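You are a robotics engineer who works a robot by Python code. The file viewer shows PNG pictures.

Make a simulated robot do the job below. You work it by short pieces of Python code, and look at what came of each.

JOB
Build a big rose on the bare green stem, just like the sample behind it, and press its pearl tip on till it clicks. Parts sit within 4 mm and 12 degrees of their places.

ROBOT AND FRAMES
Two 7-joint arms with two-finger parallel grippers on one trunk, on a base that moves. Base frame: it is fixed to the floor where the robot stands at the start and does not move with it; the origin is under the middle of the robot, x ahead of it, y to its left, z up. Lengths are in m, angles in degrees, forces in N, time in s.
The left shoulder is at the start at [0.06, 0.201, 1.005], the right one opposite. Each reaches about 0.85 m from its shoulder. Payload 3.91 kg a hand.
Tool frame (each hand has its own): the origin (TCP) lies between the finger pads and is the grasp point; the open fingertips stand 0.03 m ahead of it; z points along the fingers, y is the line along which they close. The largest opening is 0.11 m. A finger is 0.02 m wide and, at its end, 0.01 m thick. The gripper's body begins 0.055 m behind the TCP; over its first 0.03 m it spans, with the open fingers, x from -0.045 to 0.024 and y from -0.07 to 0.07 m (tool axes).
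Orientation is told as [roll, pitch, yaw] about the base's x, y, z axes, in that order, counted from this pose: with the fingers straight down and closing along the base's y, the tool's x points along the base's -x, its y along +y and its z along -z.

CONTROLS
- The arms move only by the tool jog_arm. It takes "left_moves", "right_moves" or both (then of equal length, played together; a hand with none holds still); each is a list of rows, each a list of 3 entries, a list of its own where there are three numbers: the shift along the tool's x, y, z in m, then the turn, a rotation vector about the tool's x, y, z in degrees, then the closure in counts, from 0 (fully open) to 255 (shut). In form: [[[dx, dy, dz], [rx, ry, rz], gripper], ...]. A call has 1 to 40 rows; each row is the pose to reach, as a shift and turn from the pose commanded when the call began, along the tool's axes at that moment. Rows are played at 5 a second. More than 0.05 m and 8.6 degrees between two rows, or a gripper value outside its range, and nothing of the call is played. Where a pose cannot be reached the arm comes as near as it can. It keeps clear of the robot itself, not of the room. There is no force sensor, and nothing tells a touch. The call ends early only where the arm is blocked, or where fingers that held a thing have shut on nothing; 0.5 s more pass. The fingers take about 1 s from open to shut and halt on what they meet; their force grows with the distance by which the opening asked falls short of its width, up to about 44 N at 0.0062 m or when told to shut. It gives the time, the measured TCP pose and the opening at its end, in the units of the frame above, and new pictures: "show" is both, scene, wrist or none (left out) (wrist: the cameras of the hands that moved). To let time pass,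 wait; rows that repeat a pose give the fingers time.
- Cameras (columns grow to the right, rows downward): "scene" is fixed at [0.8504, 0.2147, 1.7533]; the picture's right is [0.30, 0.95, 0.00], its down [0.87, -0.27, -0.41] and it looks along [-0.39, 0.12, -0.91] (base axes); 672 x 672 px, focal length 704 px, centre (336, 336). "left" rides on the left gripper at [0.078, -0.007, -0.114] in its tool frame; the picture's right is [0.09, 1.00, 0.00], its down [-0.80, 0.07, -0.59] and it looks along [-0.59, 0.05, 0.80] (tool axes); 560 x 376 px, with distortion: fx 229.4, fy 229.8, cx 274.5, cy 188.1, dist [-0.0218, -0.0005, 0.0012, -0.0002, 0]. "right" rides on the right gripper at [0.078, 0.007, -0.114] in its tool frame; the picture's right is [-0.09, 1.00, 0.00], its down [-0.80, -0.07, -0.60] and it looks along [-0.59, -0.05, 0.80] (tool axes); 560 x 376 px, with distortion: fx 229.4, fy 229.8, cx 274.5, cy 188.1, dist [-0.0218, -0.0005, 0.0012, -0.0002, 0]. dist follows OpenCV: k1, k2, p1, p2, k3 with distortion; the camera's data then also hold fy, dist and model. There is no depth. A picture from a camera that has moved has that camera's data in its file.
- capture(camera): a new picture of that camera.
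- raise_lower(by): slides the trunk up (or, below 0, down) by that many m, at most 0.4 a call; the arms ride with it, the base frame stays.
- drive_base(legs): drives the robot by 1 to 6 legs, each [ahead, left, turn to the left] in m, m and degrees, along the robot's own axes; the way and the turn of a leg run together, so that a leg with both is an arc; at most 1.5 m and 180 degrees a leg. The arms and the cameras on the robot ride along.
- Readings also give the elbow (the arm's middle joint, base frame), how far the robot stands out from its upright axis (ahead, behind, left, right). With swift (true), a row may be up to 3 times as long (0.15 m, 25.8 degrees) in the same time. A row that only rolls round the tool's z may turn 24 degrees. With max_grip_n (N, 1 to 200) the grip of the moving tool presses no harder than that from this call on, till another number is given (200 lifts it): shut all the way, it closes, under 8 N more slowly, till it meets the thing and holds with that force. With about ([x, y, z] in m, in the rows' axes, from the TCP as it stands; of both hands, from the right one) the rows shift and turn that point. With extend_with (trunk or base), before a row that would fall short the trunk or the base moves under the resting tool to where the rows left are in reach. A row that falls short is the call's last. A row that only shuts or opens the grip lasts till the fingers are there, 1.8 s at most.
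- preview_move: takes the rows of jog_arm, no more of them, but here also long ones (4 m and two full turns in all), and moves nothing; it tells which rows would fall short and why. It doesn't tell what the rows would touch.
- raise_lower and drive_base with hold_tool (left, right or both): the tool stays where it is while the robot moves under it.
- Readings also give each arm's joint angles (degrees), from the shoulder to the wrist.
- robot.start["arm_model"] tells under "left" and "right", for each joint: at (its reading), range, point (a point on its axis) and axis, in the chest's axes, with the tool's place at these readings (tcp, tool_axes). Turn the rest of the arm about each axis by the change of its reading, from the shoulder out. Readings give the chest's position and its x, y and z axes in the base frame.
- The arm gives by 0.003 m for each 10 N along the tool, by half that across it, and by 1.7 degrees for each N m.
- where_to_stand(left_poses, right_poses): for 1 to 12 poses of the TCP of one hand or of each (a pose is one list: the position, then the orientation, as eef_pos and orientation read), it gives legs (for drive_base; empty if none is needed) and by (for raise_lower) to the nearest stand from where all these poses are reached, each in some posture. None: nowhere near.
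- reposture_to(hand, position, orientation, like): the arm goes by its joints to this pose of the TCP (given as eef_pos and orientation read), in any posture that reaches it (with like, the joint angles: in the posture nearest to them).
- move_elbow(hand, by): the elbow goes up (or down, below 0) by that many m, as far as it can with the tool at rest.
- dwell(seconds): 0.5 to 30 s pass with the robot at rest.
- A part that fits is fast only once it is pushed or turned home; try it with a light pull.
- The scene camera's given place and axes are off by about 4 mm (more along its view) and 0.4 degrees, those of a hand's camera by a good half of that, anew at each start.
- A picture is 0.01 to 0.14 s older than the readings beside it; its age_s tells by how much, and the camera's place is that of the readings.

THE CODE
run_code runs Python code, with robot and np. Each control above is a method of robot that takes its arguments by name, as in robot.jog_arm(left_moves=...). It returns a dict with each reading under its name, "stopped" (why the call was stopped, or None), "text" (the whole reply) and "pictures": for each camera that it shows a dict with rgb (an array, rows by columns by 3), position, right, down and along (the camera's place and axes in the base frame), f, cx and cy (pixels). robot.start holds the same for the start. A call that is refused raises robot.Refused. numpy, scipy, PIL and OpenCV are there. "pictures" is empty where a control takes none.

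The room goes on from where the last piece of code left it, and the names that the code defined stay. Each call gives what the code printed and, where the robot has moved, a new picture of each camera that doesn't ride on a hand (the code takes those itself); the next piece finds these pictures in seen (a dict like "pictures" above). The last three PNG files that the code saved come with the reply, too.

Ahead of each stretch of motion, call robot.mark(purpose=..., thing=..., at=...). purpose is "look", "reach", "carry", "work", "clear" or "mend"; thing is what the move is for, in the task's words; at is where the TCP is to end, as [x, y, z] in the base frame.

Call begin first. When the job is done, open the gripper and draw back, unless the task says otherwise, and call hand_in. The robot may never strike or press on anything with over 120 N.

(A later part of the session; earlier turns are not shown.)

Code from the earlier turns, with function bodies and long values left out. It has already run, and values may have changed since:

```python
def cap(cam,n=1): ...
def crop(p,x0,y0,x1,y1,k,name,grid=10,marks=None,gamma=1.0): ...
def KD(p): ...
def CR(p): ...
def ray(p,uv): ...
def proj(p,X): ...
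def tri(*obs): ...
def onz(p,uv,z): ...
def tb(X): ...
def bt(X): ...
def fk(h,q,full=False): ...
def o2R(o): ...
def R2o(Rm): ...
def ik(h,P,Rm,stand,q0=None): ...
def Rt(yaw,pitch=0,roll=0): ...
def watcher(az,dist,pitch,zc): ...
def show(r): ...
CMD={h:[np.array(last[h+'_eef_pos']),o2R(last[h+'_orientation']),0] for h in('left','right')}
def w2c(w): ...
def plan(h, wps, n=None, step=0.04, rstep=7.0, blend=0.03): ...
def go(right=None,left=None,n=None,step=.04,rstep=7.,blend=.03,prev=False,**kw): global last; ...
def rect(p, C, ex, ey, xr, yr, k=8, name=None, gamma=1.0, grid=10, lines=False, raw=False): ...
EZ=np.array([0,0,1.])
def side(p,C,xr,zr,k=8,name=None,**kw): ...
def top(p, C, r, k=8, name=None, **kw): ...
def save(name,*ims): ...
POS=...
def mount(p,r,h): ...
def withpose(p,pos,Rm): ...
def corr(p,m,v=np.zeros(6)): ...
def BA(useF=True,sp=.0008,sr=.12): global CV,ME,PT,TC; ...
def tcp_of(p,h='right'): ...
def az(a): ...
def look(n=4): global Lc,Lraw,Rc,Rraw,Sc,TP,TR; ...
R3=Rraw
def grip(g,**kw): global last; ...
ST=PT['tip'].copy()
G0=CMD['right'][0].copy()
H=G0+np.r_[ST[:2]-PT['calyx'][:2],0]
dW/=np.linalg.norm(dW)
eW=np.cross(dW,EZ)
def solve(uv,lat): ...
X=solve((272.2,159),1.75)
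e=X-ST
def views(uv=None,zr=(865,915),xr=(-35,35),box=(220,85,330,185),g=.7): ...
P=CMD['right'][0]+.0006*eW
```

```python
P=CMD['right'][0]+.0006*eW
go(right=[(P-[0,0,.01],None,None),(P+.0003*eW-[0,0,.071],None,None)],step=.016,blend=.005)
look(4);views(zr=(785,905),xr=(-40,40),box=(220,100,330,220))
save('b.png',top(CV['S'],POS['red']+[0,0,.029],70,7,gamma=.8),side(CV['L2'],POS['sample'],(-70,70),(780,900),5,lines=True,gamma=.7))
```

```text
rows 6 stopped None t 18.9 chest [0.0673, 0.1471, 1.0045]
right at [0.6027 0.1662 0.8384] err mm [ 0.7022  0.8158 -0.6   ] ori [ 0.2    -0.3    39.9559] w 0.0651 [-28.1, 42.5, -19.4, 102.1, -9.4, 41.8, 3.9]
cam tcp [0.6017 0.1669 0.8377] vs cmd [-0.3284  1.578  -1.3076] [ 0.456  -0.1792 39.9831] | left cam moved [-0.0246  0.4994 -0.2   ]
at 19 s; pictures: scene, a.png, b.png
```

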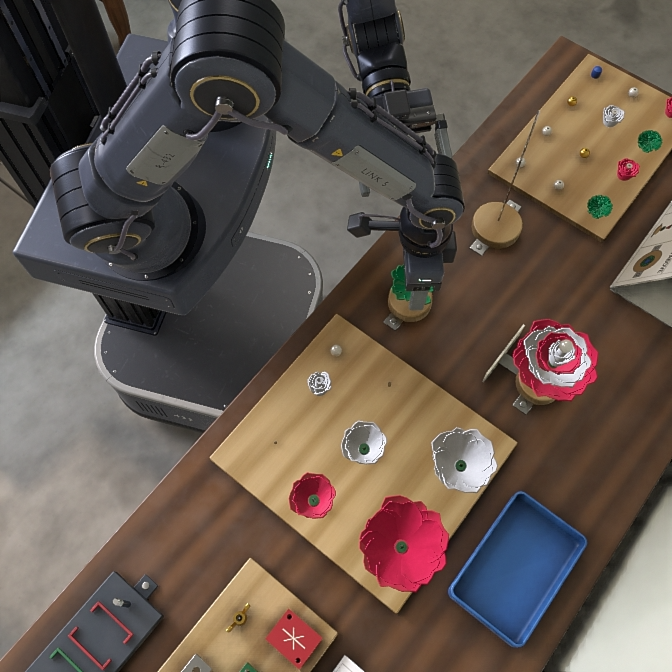

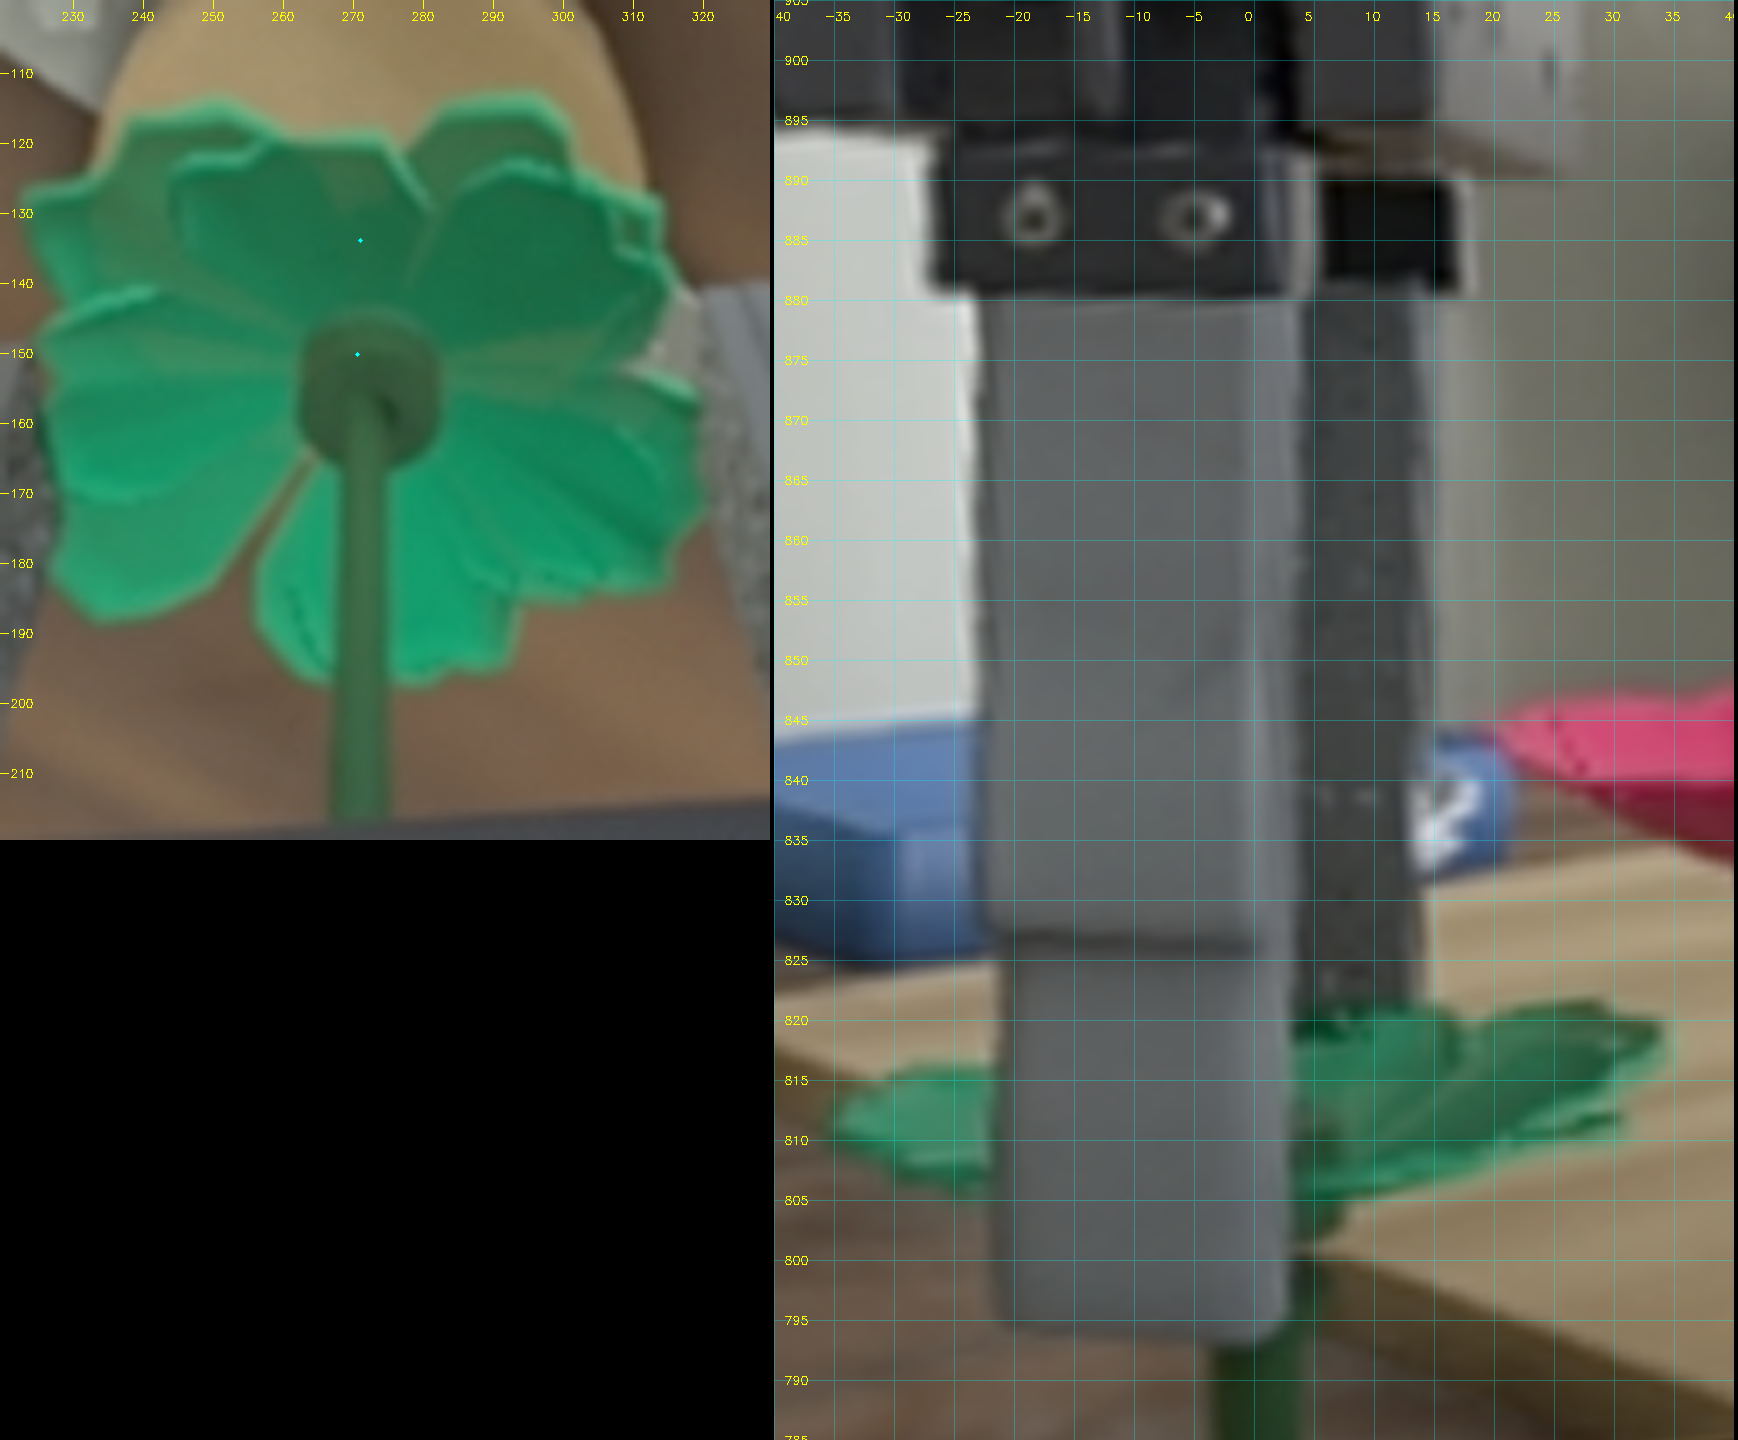

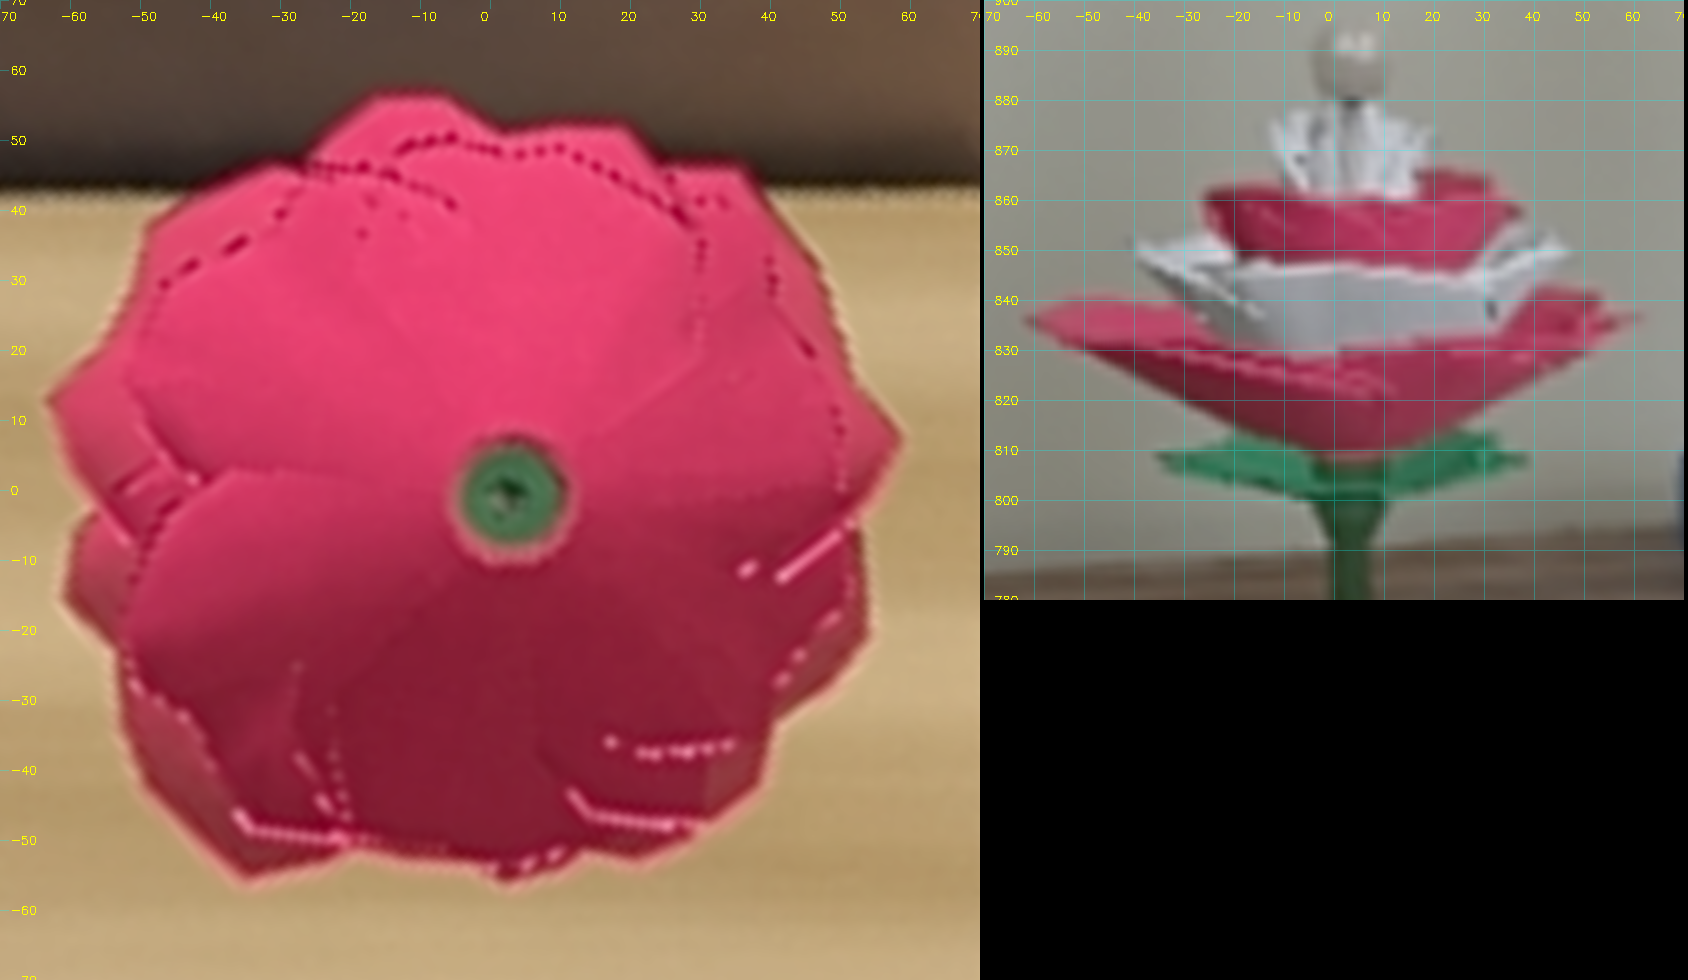

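```python
for n,uv in dict(sred=(313.2,499.6),swhite=(363.6,448.4),white=(460.6,465),red=(401,546.3)).items():
    POS[n]=onz(CV['S'],uv,.769);POS[n][2]=.76;print(n,tb(POS[n]))
P0=CMD['right'][0].copy()
robot.mark(purpose='clear',thing='green calyx',at=[P0[0],P0[1],.935])
grip(65)
G=POS['red'].copy();G[2]=.845
robot.mark(purpose='reach',thing='big red petal cup',at=[G[0],G[1],.81])
go(right=[([P0[0],P0[1],.94],None,0),(G+bt([-.03,.04,.07]),Rt(85),0),(G,Rt(90),0)],step=.035,blend=.03)
look(6);R6=Rraw;L6=Lraw
crop(Rc,130,40,430,230,4.5,'a.png',grid=20,marks=[proj(Rc,POS['red']+[0,0,.01])])
save('b.png',side(Lc,ST,(-45,45),(780,900),7,lines=True,gamma=.7),side(Lc,POS['red'],(-75,75),(745,865),6,lines=True,gamma=.7))
crop(Rc,0,0,560,376,2.5,'c.png',grid=50)
```

```text
sred [ 0.6829 -0.1691  0.76  ]
swhite [ 0.6929 -0.0696  0.76  ]
white [ 0.813  -0.0038  0.76  ]
red [ 0.8133 -0.1437  0.76  ]
grip 0.0822 None [0.6025 0.166  0.8387] 19.6
rows 18 stopped None t 23.8 chest [0.0672, 0.1474, 1.0049]
right at [ 0.815  -0.1425  0.842 ] err mm [ 1.6895  1.2461 -3.    ] ori [ 0.2    -0.2    90.1559] w 0.1089 [21.3, 44.7, -12.0, 65.6, -10.0, 60.8, -91.5]
cam tcp [ 0.8145 -0.1431  0.8422] vs cmd [ 1.1778  0.6817 -2.8477] [ 0.2544 -0.1337 90.0612] | left cam moved [ 0.1657 -0.112  -0.1   ]
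at 24 s; pictures: scene, a.png, b.png, c.png
```

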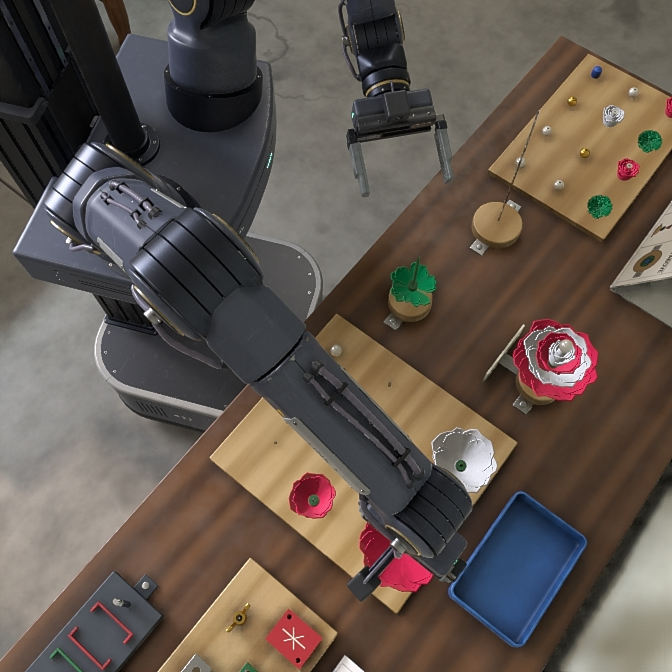

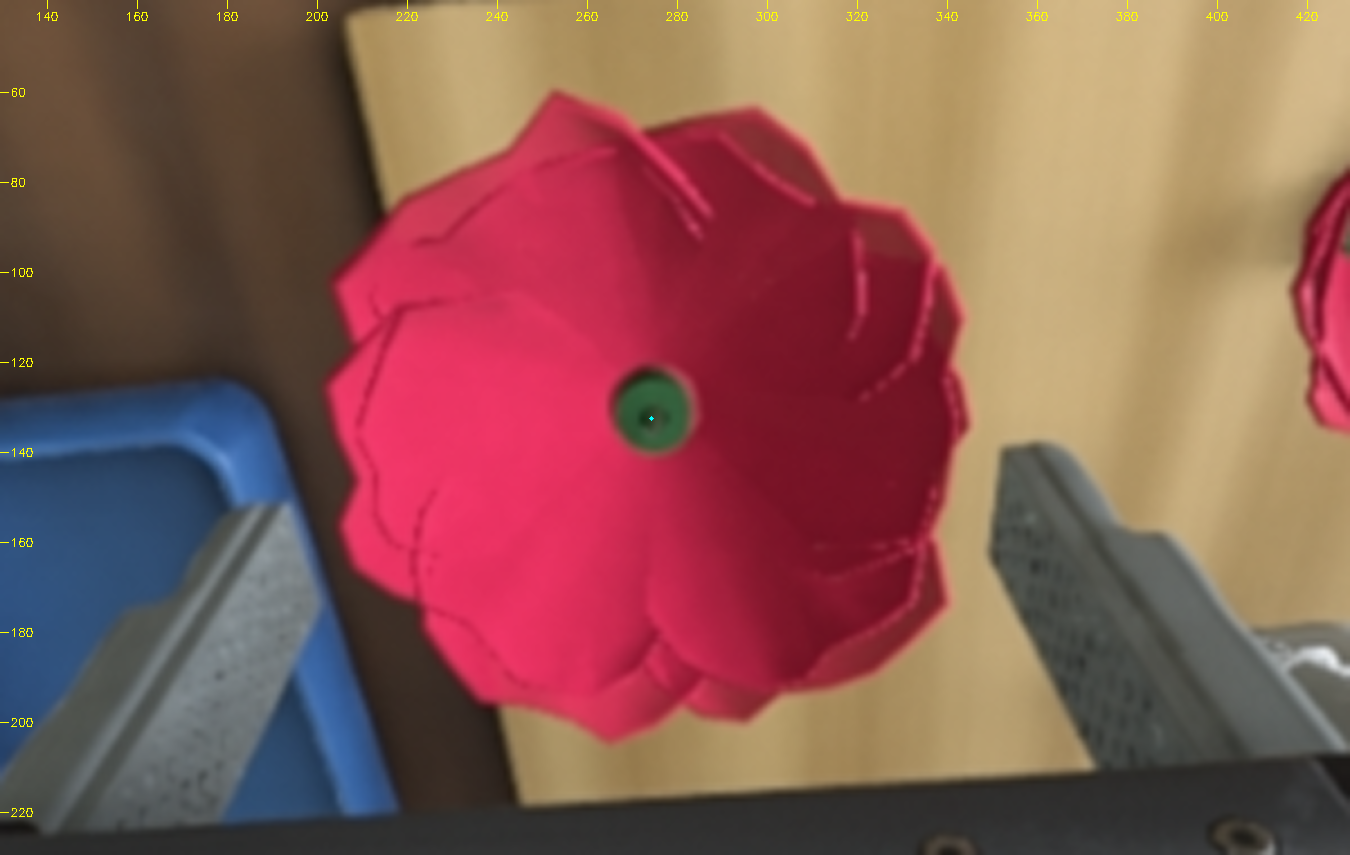

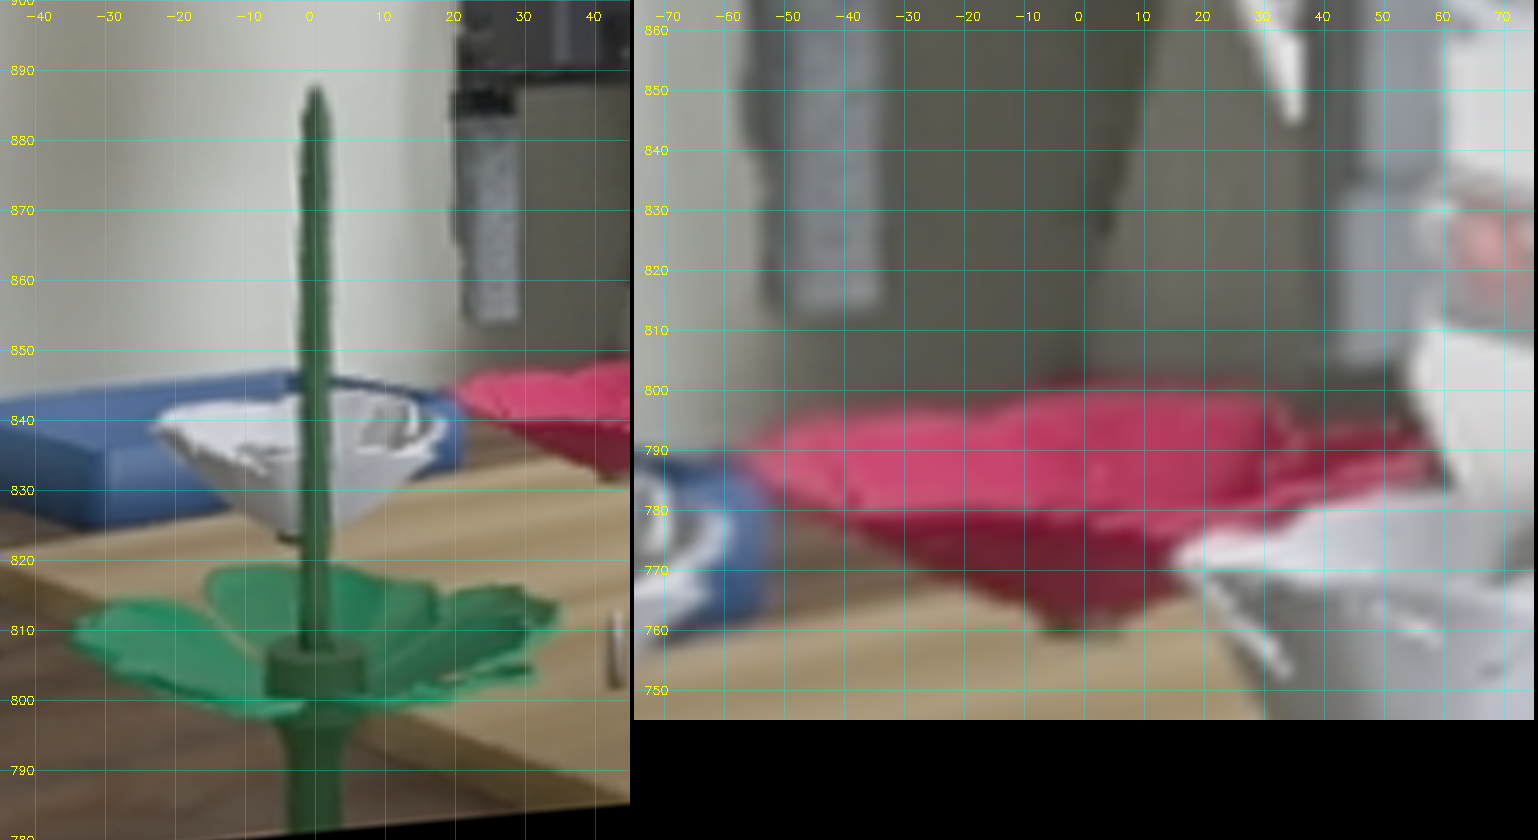

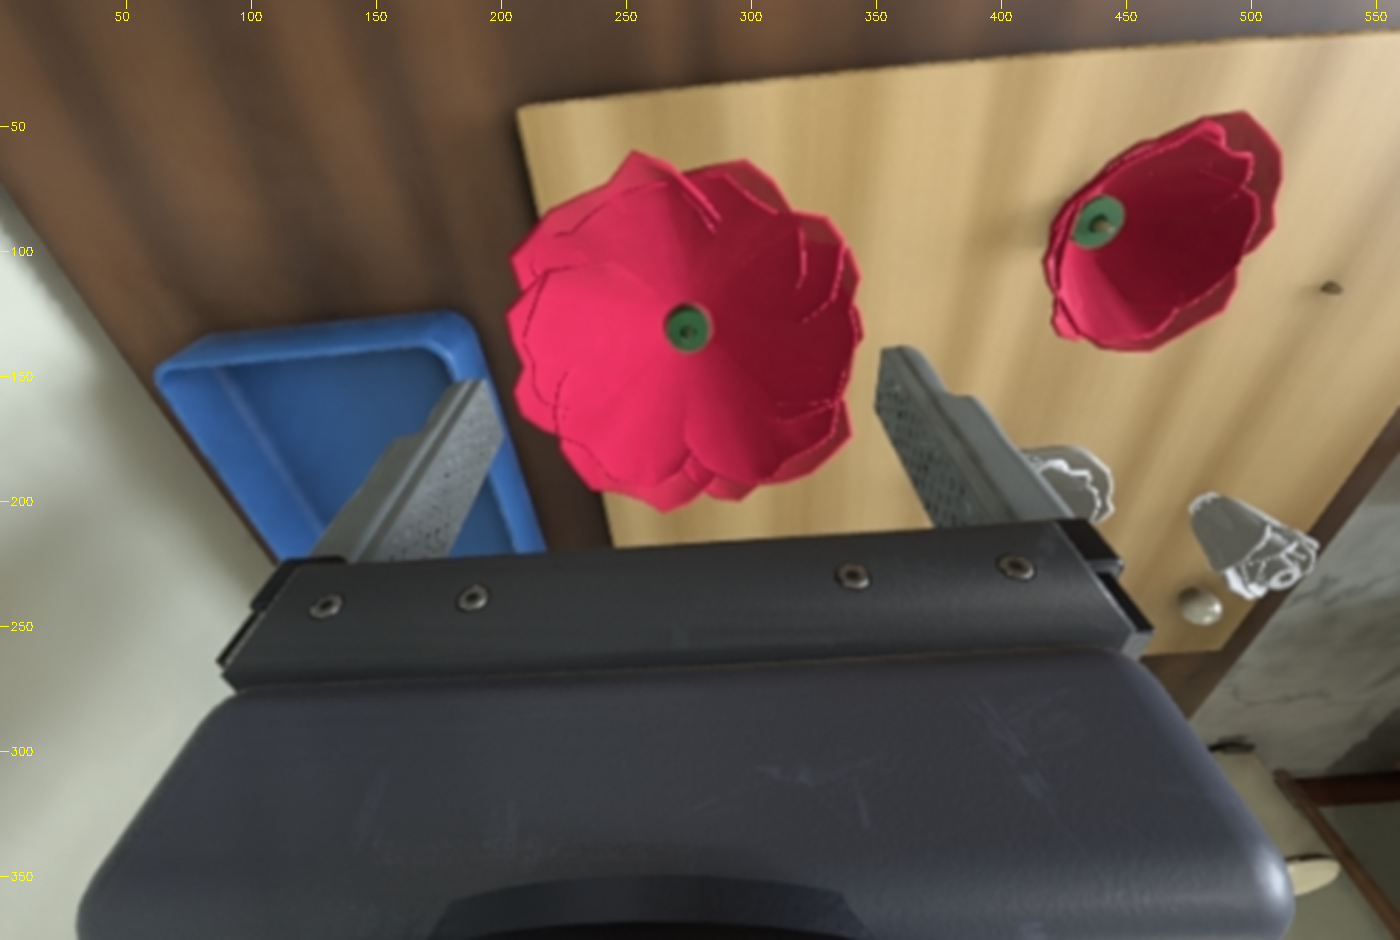

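```python
hub=onz(Rc,(274.6,132.3),.7695);print(tb(hub))
im=top(Rc,[hub[0],hub[1],.788],68,8,'a.png',gamma=.8,lines=True)
def outline(p,C,r,maskf,k=4):
    im,a,b=rect(p,C,bt([1,0,0]),bt([0,1,0]),(-r,r),(-r,r),k,raw=True)
    m=maskf(im.astype(float));from scipy import ndimage as ni
    lab,_=ni.label(ni.binary_fill_holes(m));m=lab==lab[len(b)//2,len(a)//2]
    A,B=np.meshgrid(a,b);return np.c_[A[m],B[m]]
def widths(pts):
    print('area radius',np.sqrt(len(pts)/16/np.pi),'max',np.hypot(*pts.T).max())
    for y in range(0,180,10):
        d=np.array([-np.sin(np.radians(y)),np.cos(np.radians(y))]);e=np.array([d[1],-d[0]]);q=pts[abs(pts@e)<10]@d
        print(y,round(q.min(),1),round(q.max(),1),round(np.ptp(q),1),end=' | ')
    print()
widths(outline(Rc,[hub[0],hub[1],.788],70,lambda i:(i[...,0]>1.75*i[...,1])&(i[...,0]>80)))
R3c=corr(R3,ME['right']);h3=onz(R3c,(272,154),.7699)
widths(outline(R3c,h3,45,lambda i:i[...,1]>1.15*i[...,0]))
print(proj(TC,[[0,0,.03],[0,0,.0268]]))
```

```text
[ 0.813  -0.1435  0.7695]
area radius 58.52447220759039 max 66.61479753027851
0 -58.6 63.6 122.2 | 10 -59.4 62.7 122.1 | 20 -57.8 62.4 120.2 | 30 -57.3 64.5 121.8 | 40 -58.8 65.3 124.1 | 50 -60.5 65.0 125.5 | 60 -60.3 64.9 125.2 | 70 -57.9 60.7 118.6 | 80 -57.4 53.6 111.0 | 90 -59.6 55.1 114.8 | 100 -61.5 54.7 116.2 | 110 -61.8 56.6 118.4 | 120 -60.1 56.9 117.0 | 130 -63.9 56.7 120.7 | 140 -65.9 56.2 122.0 | 150 -65.2 56.8 122.0 | 160 -66.1 57.5 123.6 | 170 -66.5 56.6 123.1 | 
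area radius 34.56524646842507 max 41.32228514978328
0 -38.4 38.6 77.0 | 10 -37.7 38.4 76.0 | 20 -35.1 37.4 72.5 | 30 -37.1 38.1 75.2 | 40 -38.8 37.7 76.5 | 50 -39.1 36.1 75.2 | 60 -40.4 33.4 73.9 | 70 -41.1 34.7 75.8 | 80 -41.2 34.9 76.2 | 90 -40.1 35.6 75.8 | 100 -35.6 36.3 71.9 | 110 -36.7 35.9 72.7 | 120 -36.9 34.4 71.3 | 130 -37.2 33.6 70.8 | 140 -37.2 35.1 72.3 | 150 -37.3 36.8 74.1 | 160 -36.6 37.2 73.8 | 170 -37.9 38.1 76.0 | 
[[272.6139 157.2764]
 [272.5552 159.5079]]
at 24 s; pictures: a.png
```

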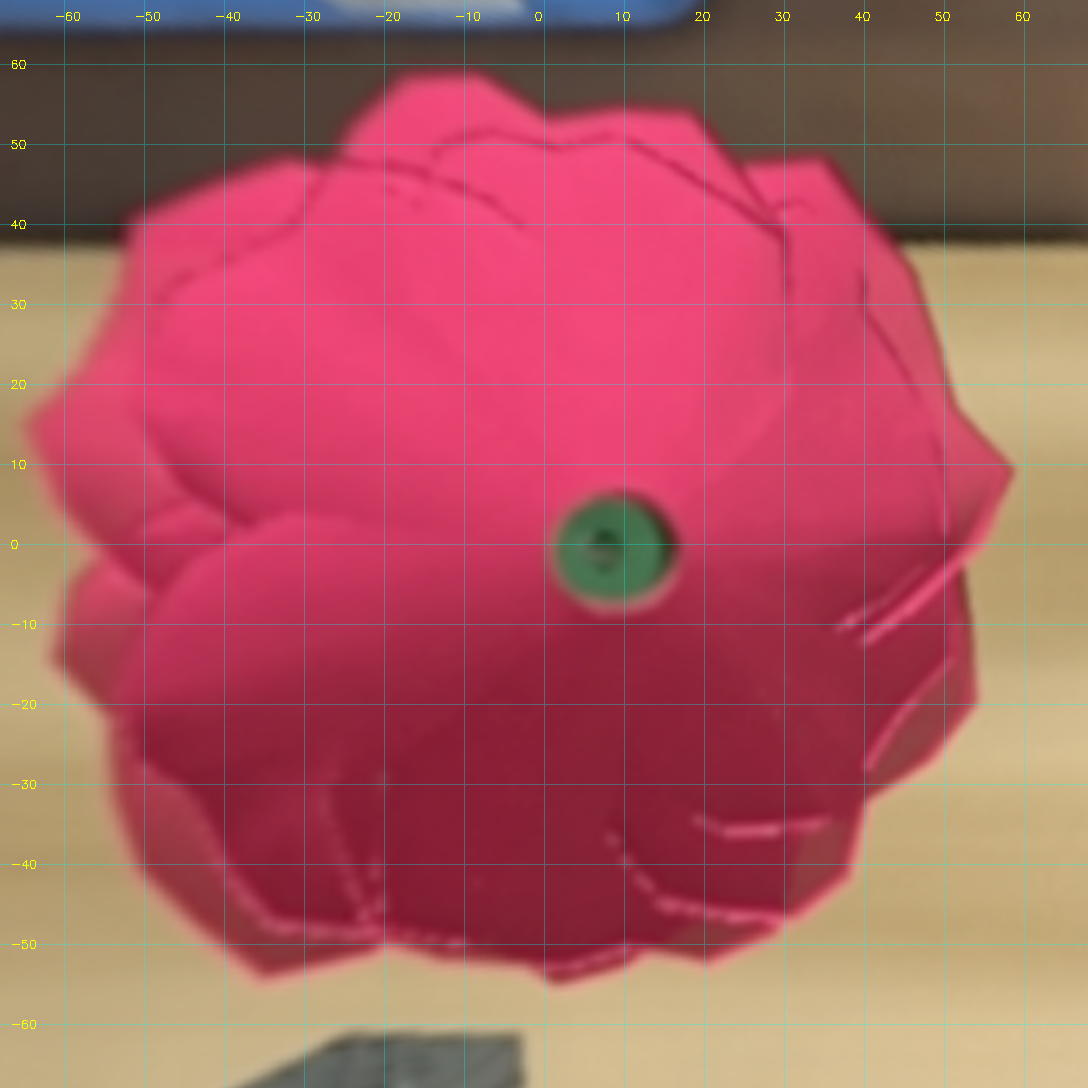

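```python
e=hub-TP;e[2]=0;print(tb(e))
P=CMD['right'][0]+e
go(right=[(P-[0,0,.008],None,0),(P-[0,0,.025],None,0)],n=5,blend=.003,max_grip_n=200)
look(4);R7=Rraw
crop(Rc,150,60,400,230,5.5,'a.png',grid=20,marks=[proj(Rc,hub)])
save('b.png',side(Lc,POS['red'],(-75,75),(745,830),6,lines=True,gamma=.7))
```

```text
[-0.0015 -0.0005  0.    ]
rows 5 stopped None t 25.3 chest [0.0672, 0.1474, 1.0049]
right at [ 0.8125 -0.1427  0.8177] err mm [ 0.6834  1.5184 -2.3   ] ori [ 0.2    -0.2    90.1559] w 0.1089 [22.1, 46.6, -11.9, 66.8, -10.1, 57.5, -91.4]
cam tcp [ 0.8127 -0.1419  0.8162] vs cmd [ 0.895   2.2751 -3.7618] [ 0.2355 -0.0484 90.033 ] | left cam moved [ 0.1657 -0.112  -0.1   ]
at 25 s; pictures: scene, a.png, b.png
```

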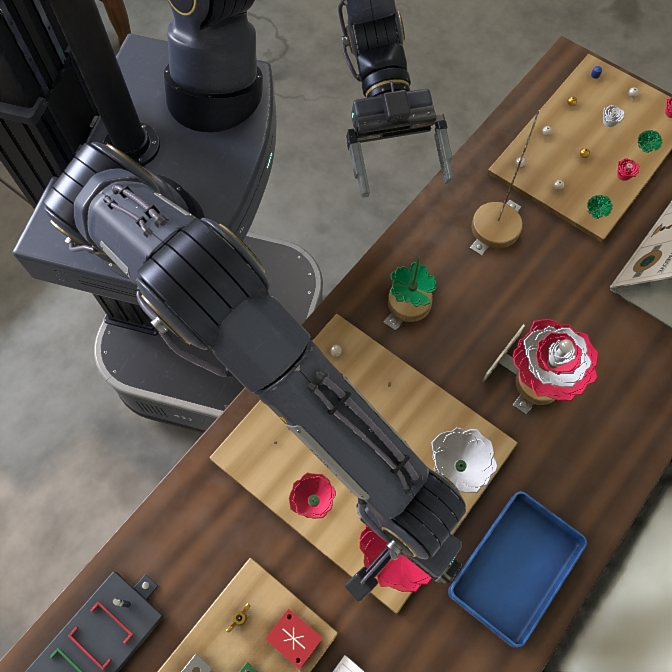

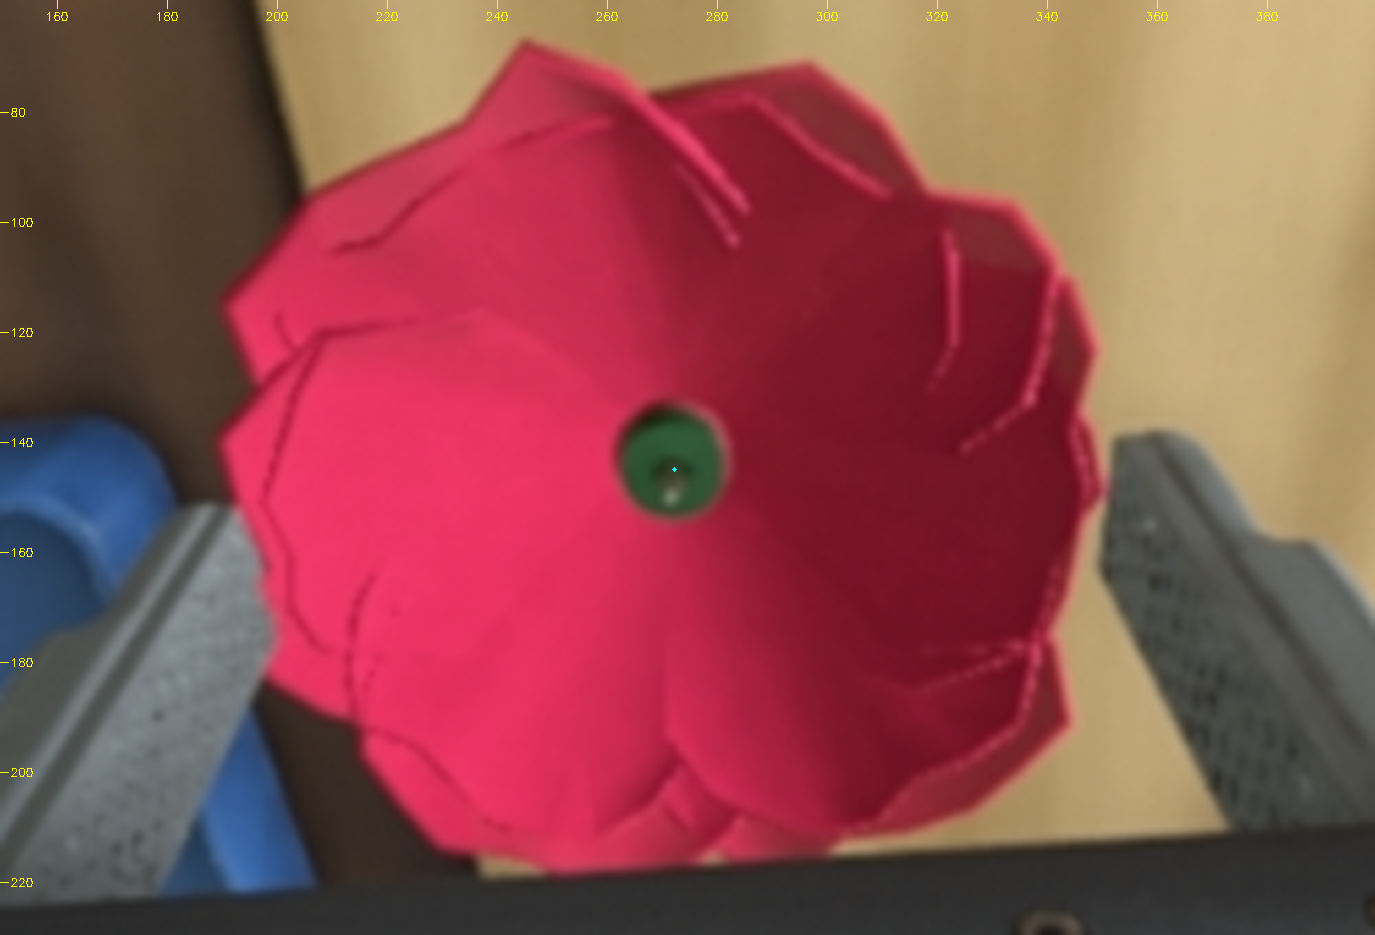

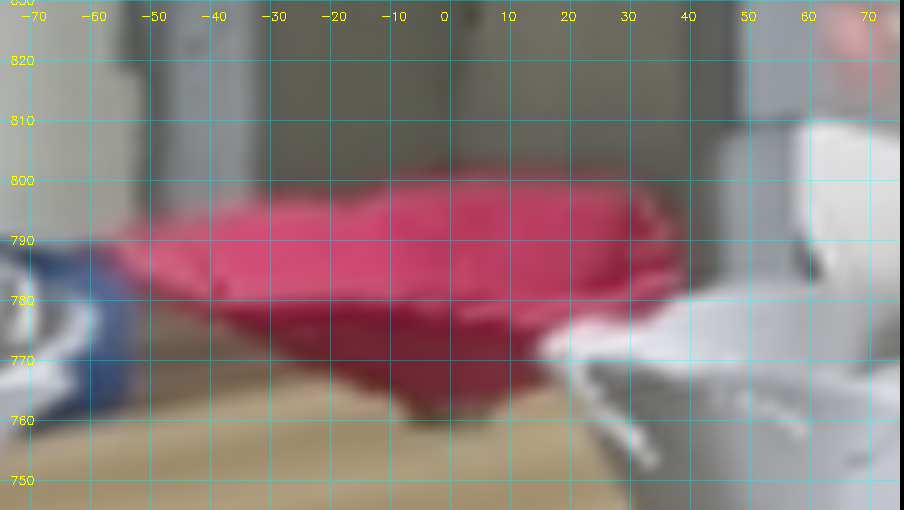

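```python
go(right=[(CMD['right'][0]+bt([.0004,-.001,-.006]),None,0)],n=2)
look(4);R8=Rraw
crop(Rc,150,60,400,230,5.5,'a.png',grid=20,marks=[proj(Rc,hub)])
a=rect(corr(R6,ME['right']),[hub[0],hub[1],.79],bt([0,-1,0]),bt([1,0,0]),(-68,68),(-68,68),5,lines=True)
b=rect(Rc,[hub[0],hub[1],.79],bt([0,-1,0]),bt([1,0,0]),(-68,68),(-68,68),5,lines=True)
save('b.png',a,b)
save('c.png',side(Lc,POS['red'],(-75,75),(745,830),6,lines=True,gamma=.7))
```

```text
rows 2 stopped None t 26.1 chest [0.0673, 0.1474, 1.0049]
right at [ 0.8136 -0.1442  0.811 ] err mm [ 1.439   1.0135 -3.    ] ori [ 0.2    -0.2    90.1559] w 0.1089 [22.6, 47.4, -11.8, 66.3, -10.0, 57.1, -91.7]
cam tcp [ 0.8132 -0.1445  0.8122] vs cmd [ 1.0348  0.7063 -1.8188] [ 0.1823 -0.1487 90.1089] | left cam moved [ 0.2486 -0.1679 -0.1   ]
at 26 s; pictures: scene, a.png, b.png, c.png
```

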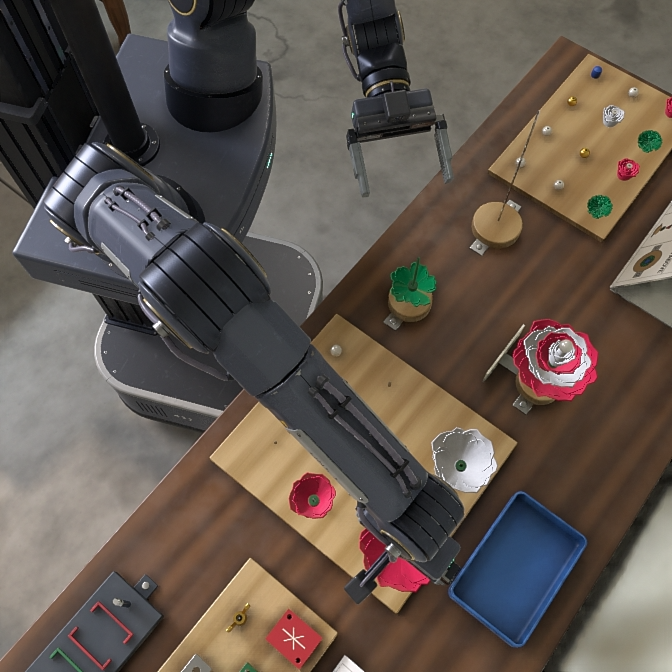

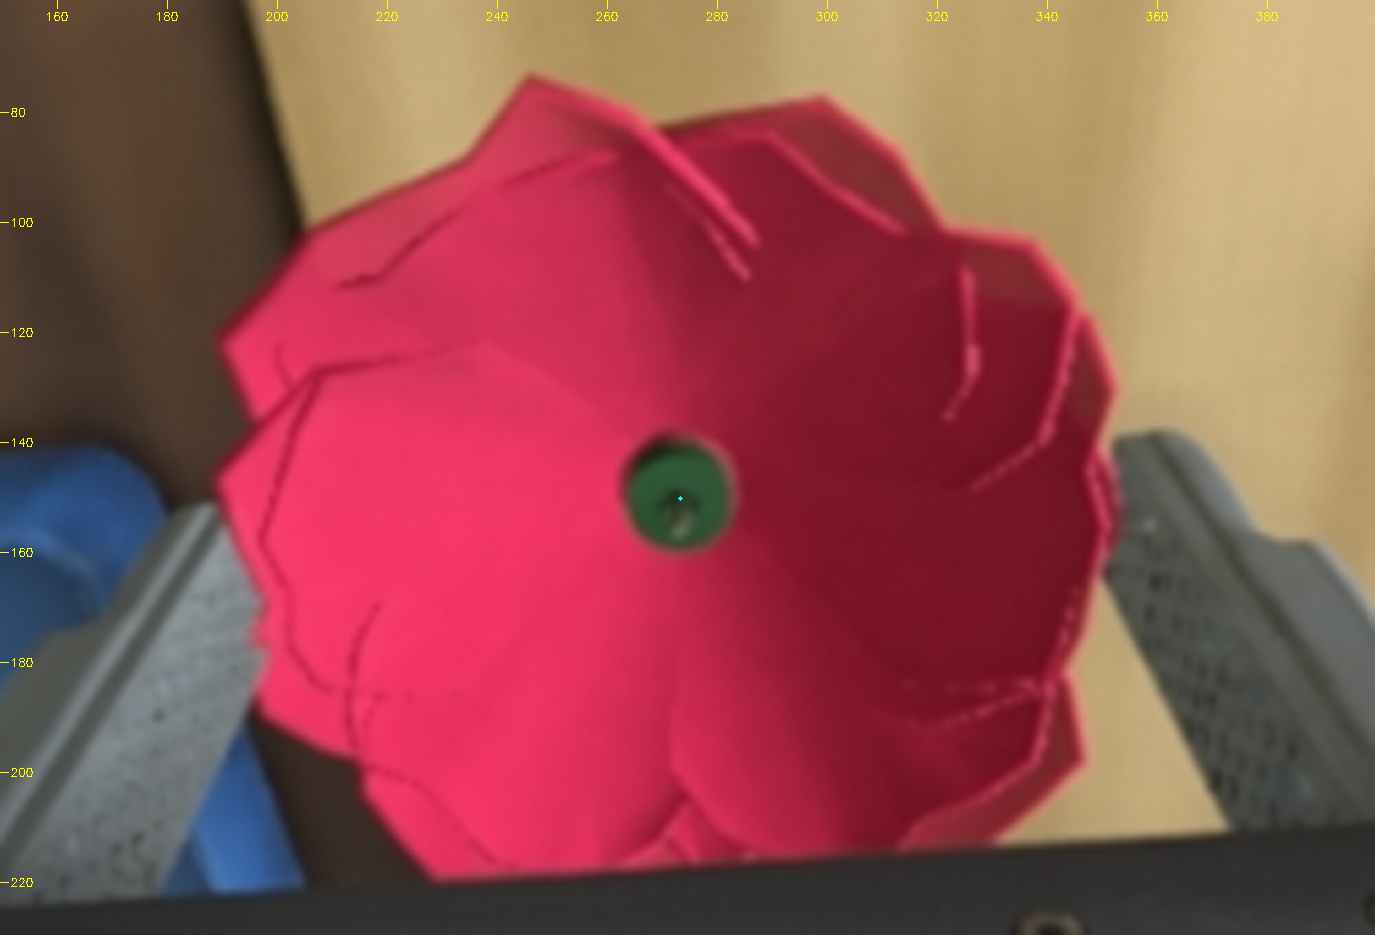

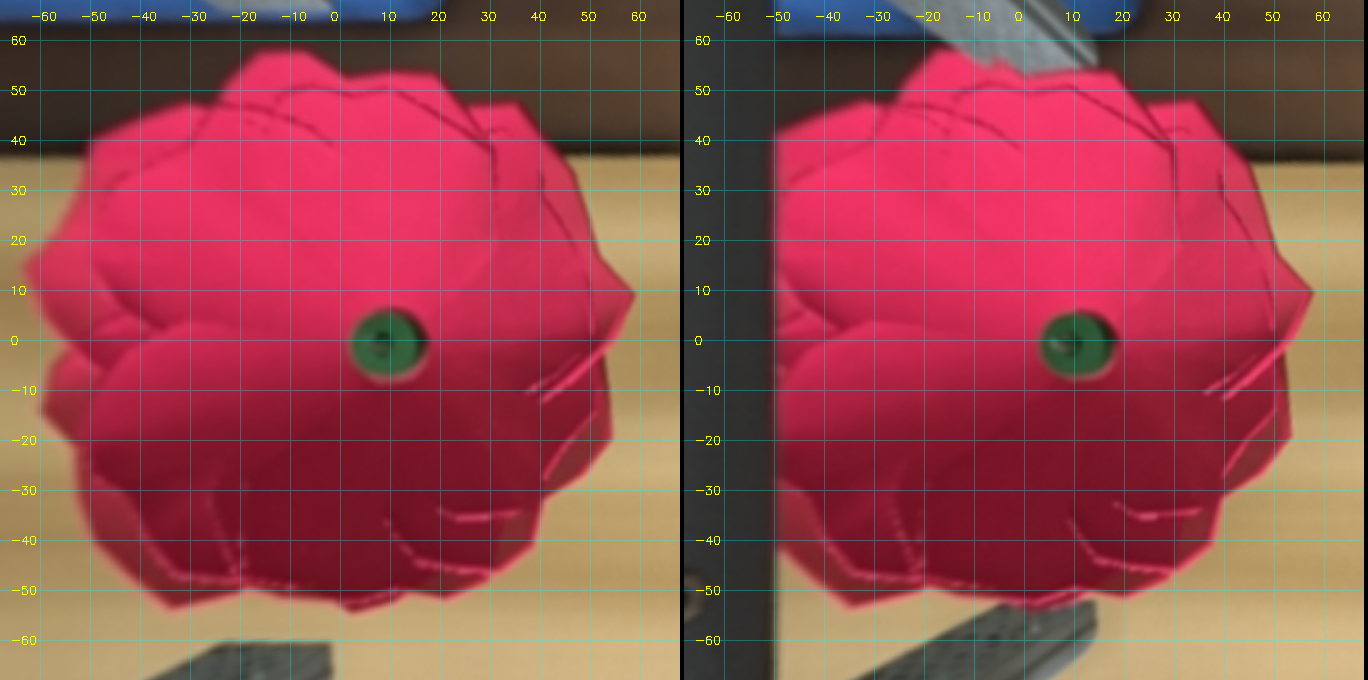

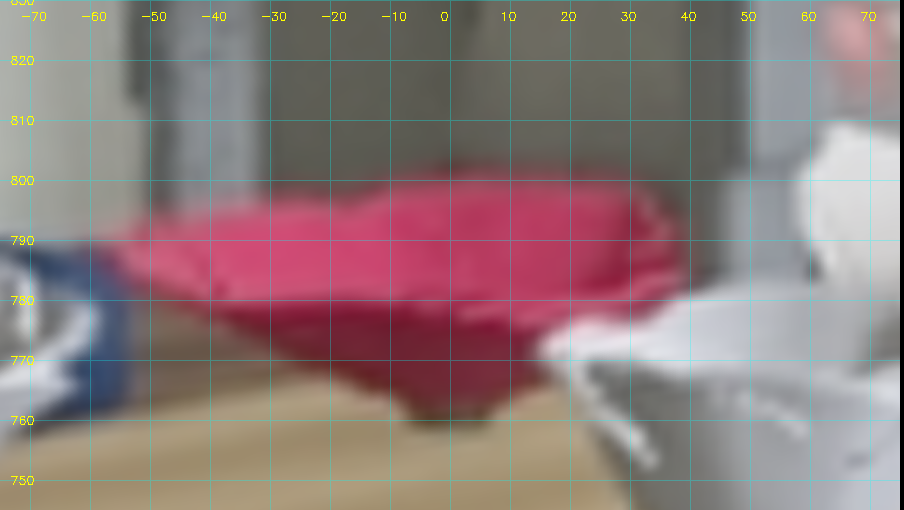

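```python
grip(255,max_grip_n=10)
look(4);R9=Rraw
crop(Rc,150,60,400,230,5.5,'a.png',grid=20,marks=[proj(Rc,hub)])
save('c.png',side(Lc,POS['red'],(-75,75),(745,830),6,lines=True,gamma=.7))
```

```text
grip 0.1054 None [ 0.8132 -0.1444  0.8109] 26.8
cam tcp [ 0.8124 -0.145   0.8117] vs cmd [ 0.1942  0.2113 -2.2988] [ 0.2978 -0.2461 90.1261] | left cam moved [ 0.2486 -0.1679 -0.1   ]
at 27 s; pictures: scene, a.png, c.png
```

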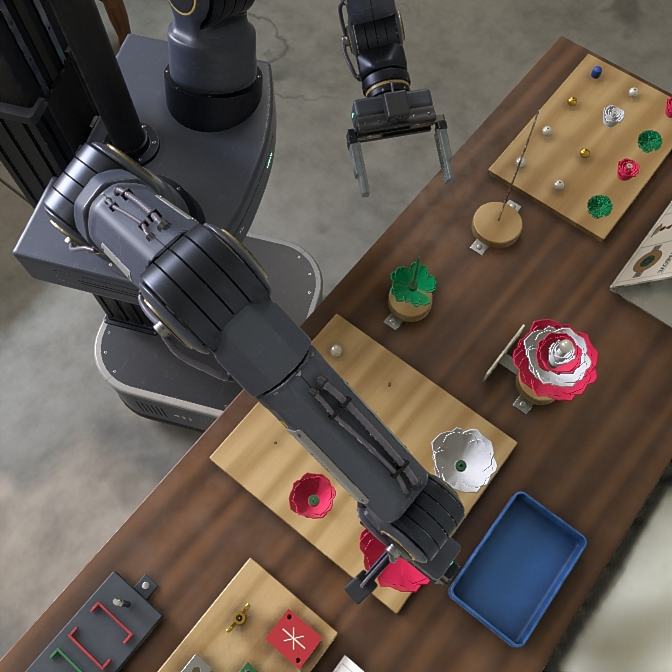

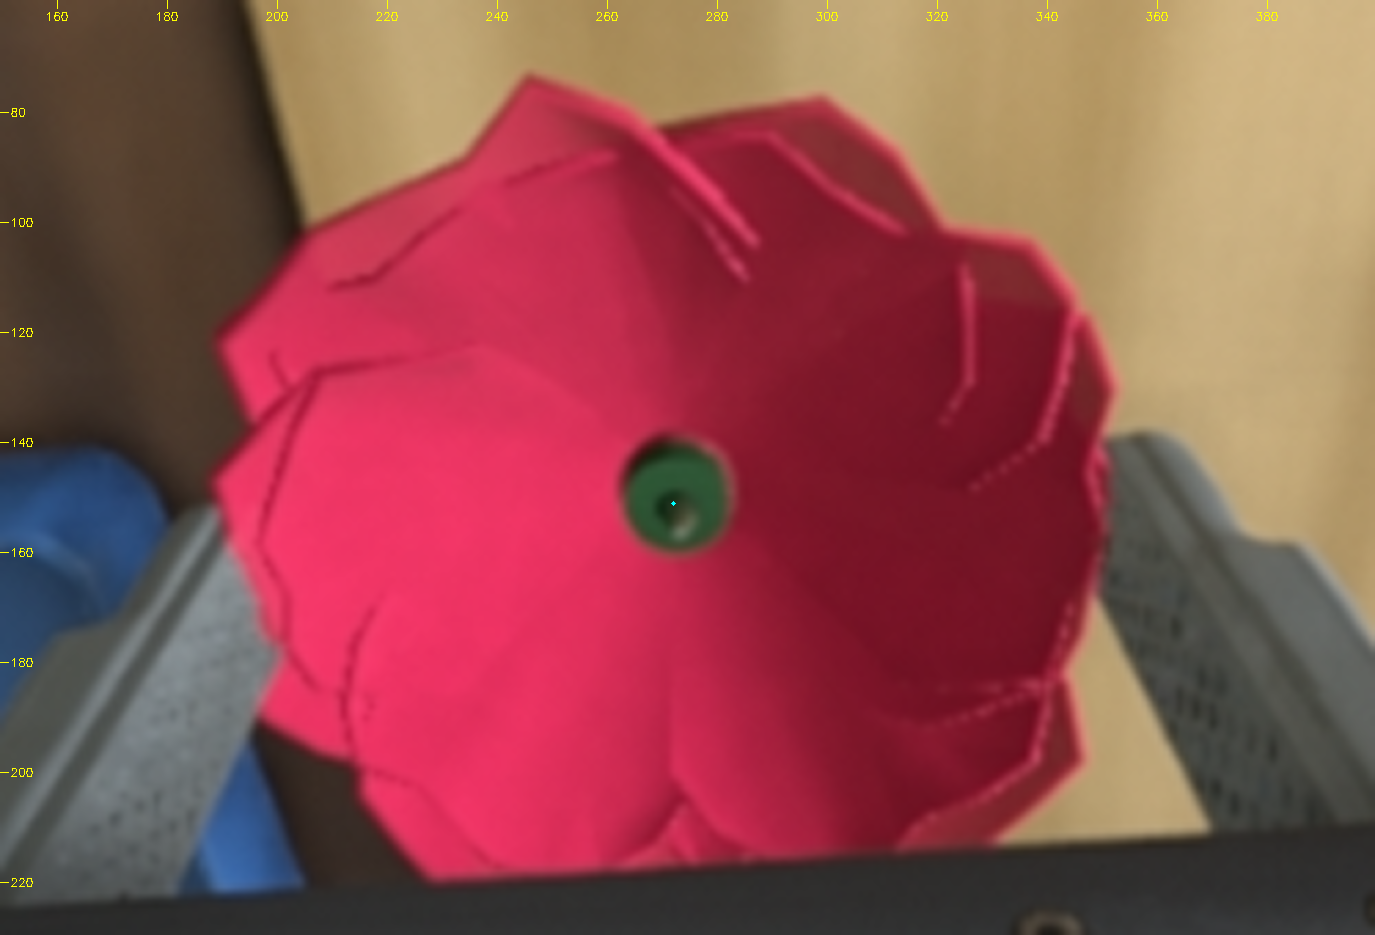

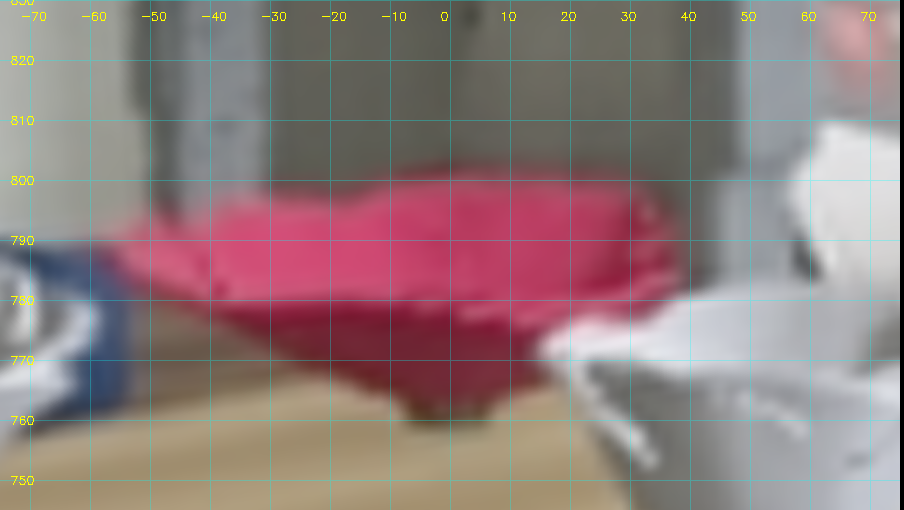

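```python
G0=CMD['right'][0].copy()
H=bt([.6018,.1650,.946])
robot.mark(purpose='carry',thing='big red petal cup onto the stem',at=[H[0],H[1],.861])
go(right=[(G0+[0,0,.095],None,None),(H+bt([.01,-.015,.022]),None,None),(H,None,None)],step=.03,blend=.03)
look(6);R10=Rraw
crop(Rc,0,0,560,376,2.7,'c.png',grid=50,marks=[proj(Rc,PT[n]) for n in PT])
views(box=(215,60,325,180),zr=(865,935))
crop(Sc,360,180,480,335,7,'b.png')
```

```text
rows 20 stopped None t 31.6 chest [0.0663, 0.1471, 1.0036]
right at [0.6026 0.1644 0.945 ] err mm [ 0.8275 -0.5911 -1.    ] ori [ 0.3    -0.2    90.1559] w 0.1054 [-24.2, 30.2, -7.7, 96.4, -17.2, 60.9, -39.8]
cam tcp [0.6028 0.1655 0.9452] vs cmd [ 0.9609  0.5023 -0.7531] [ 0.3419 -0.21   90.1988] | left cam moved [-0.1075  0.5554 -0.2   ]
at 32 s; pictures: scene, c.png, a.png, b.png
```

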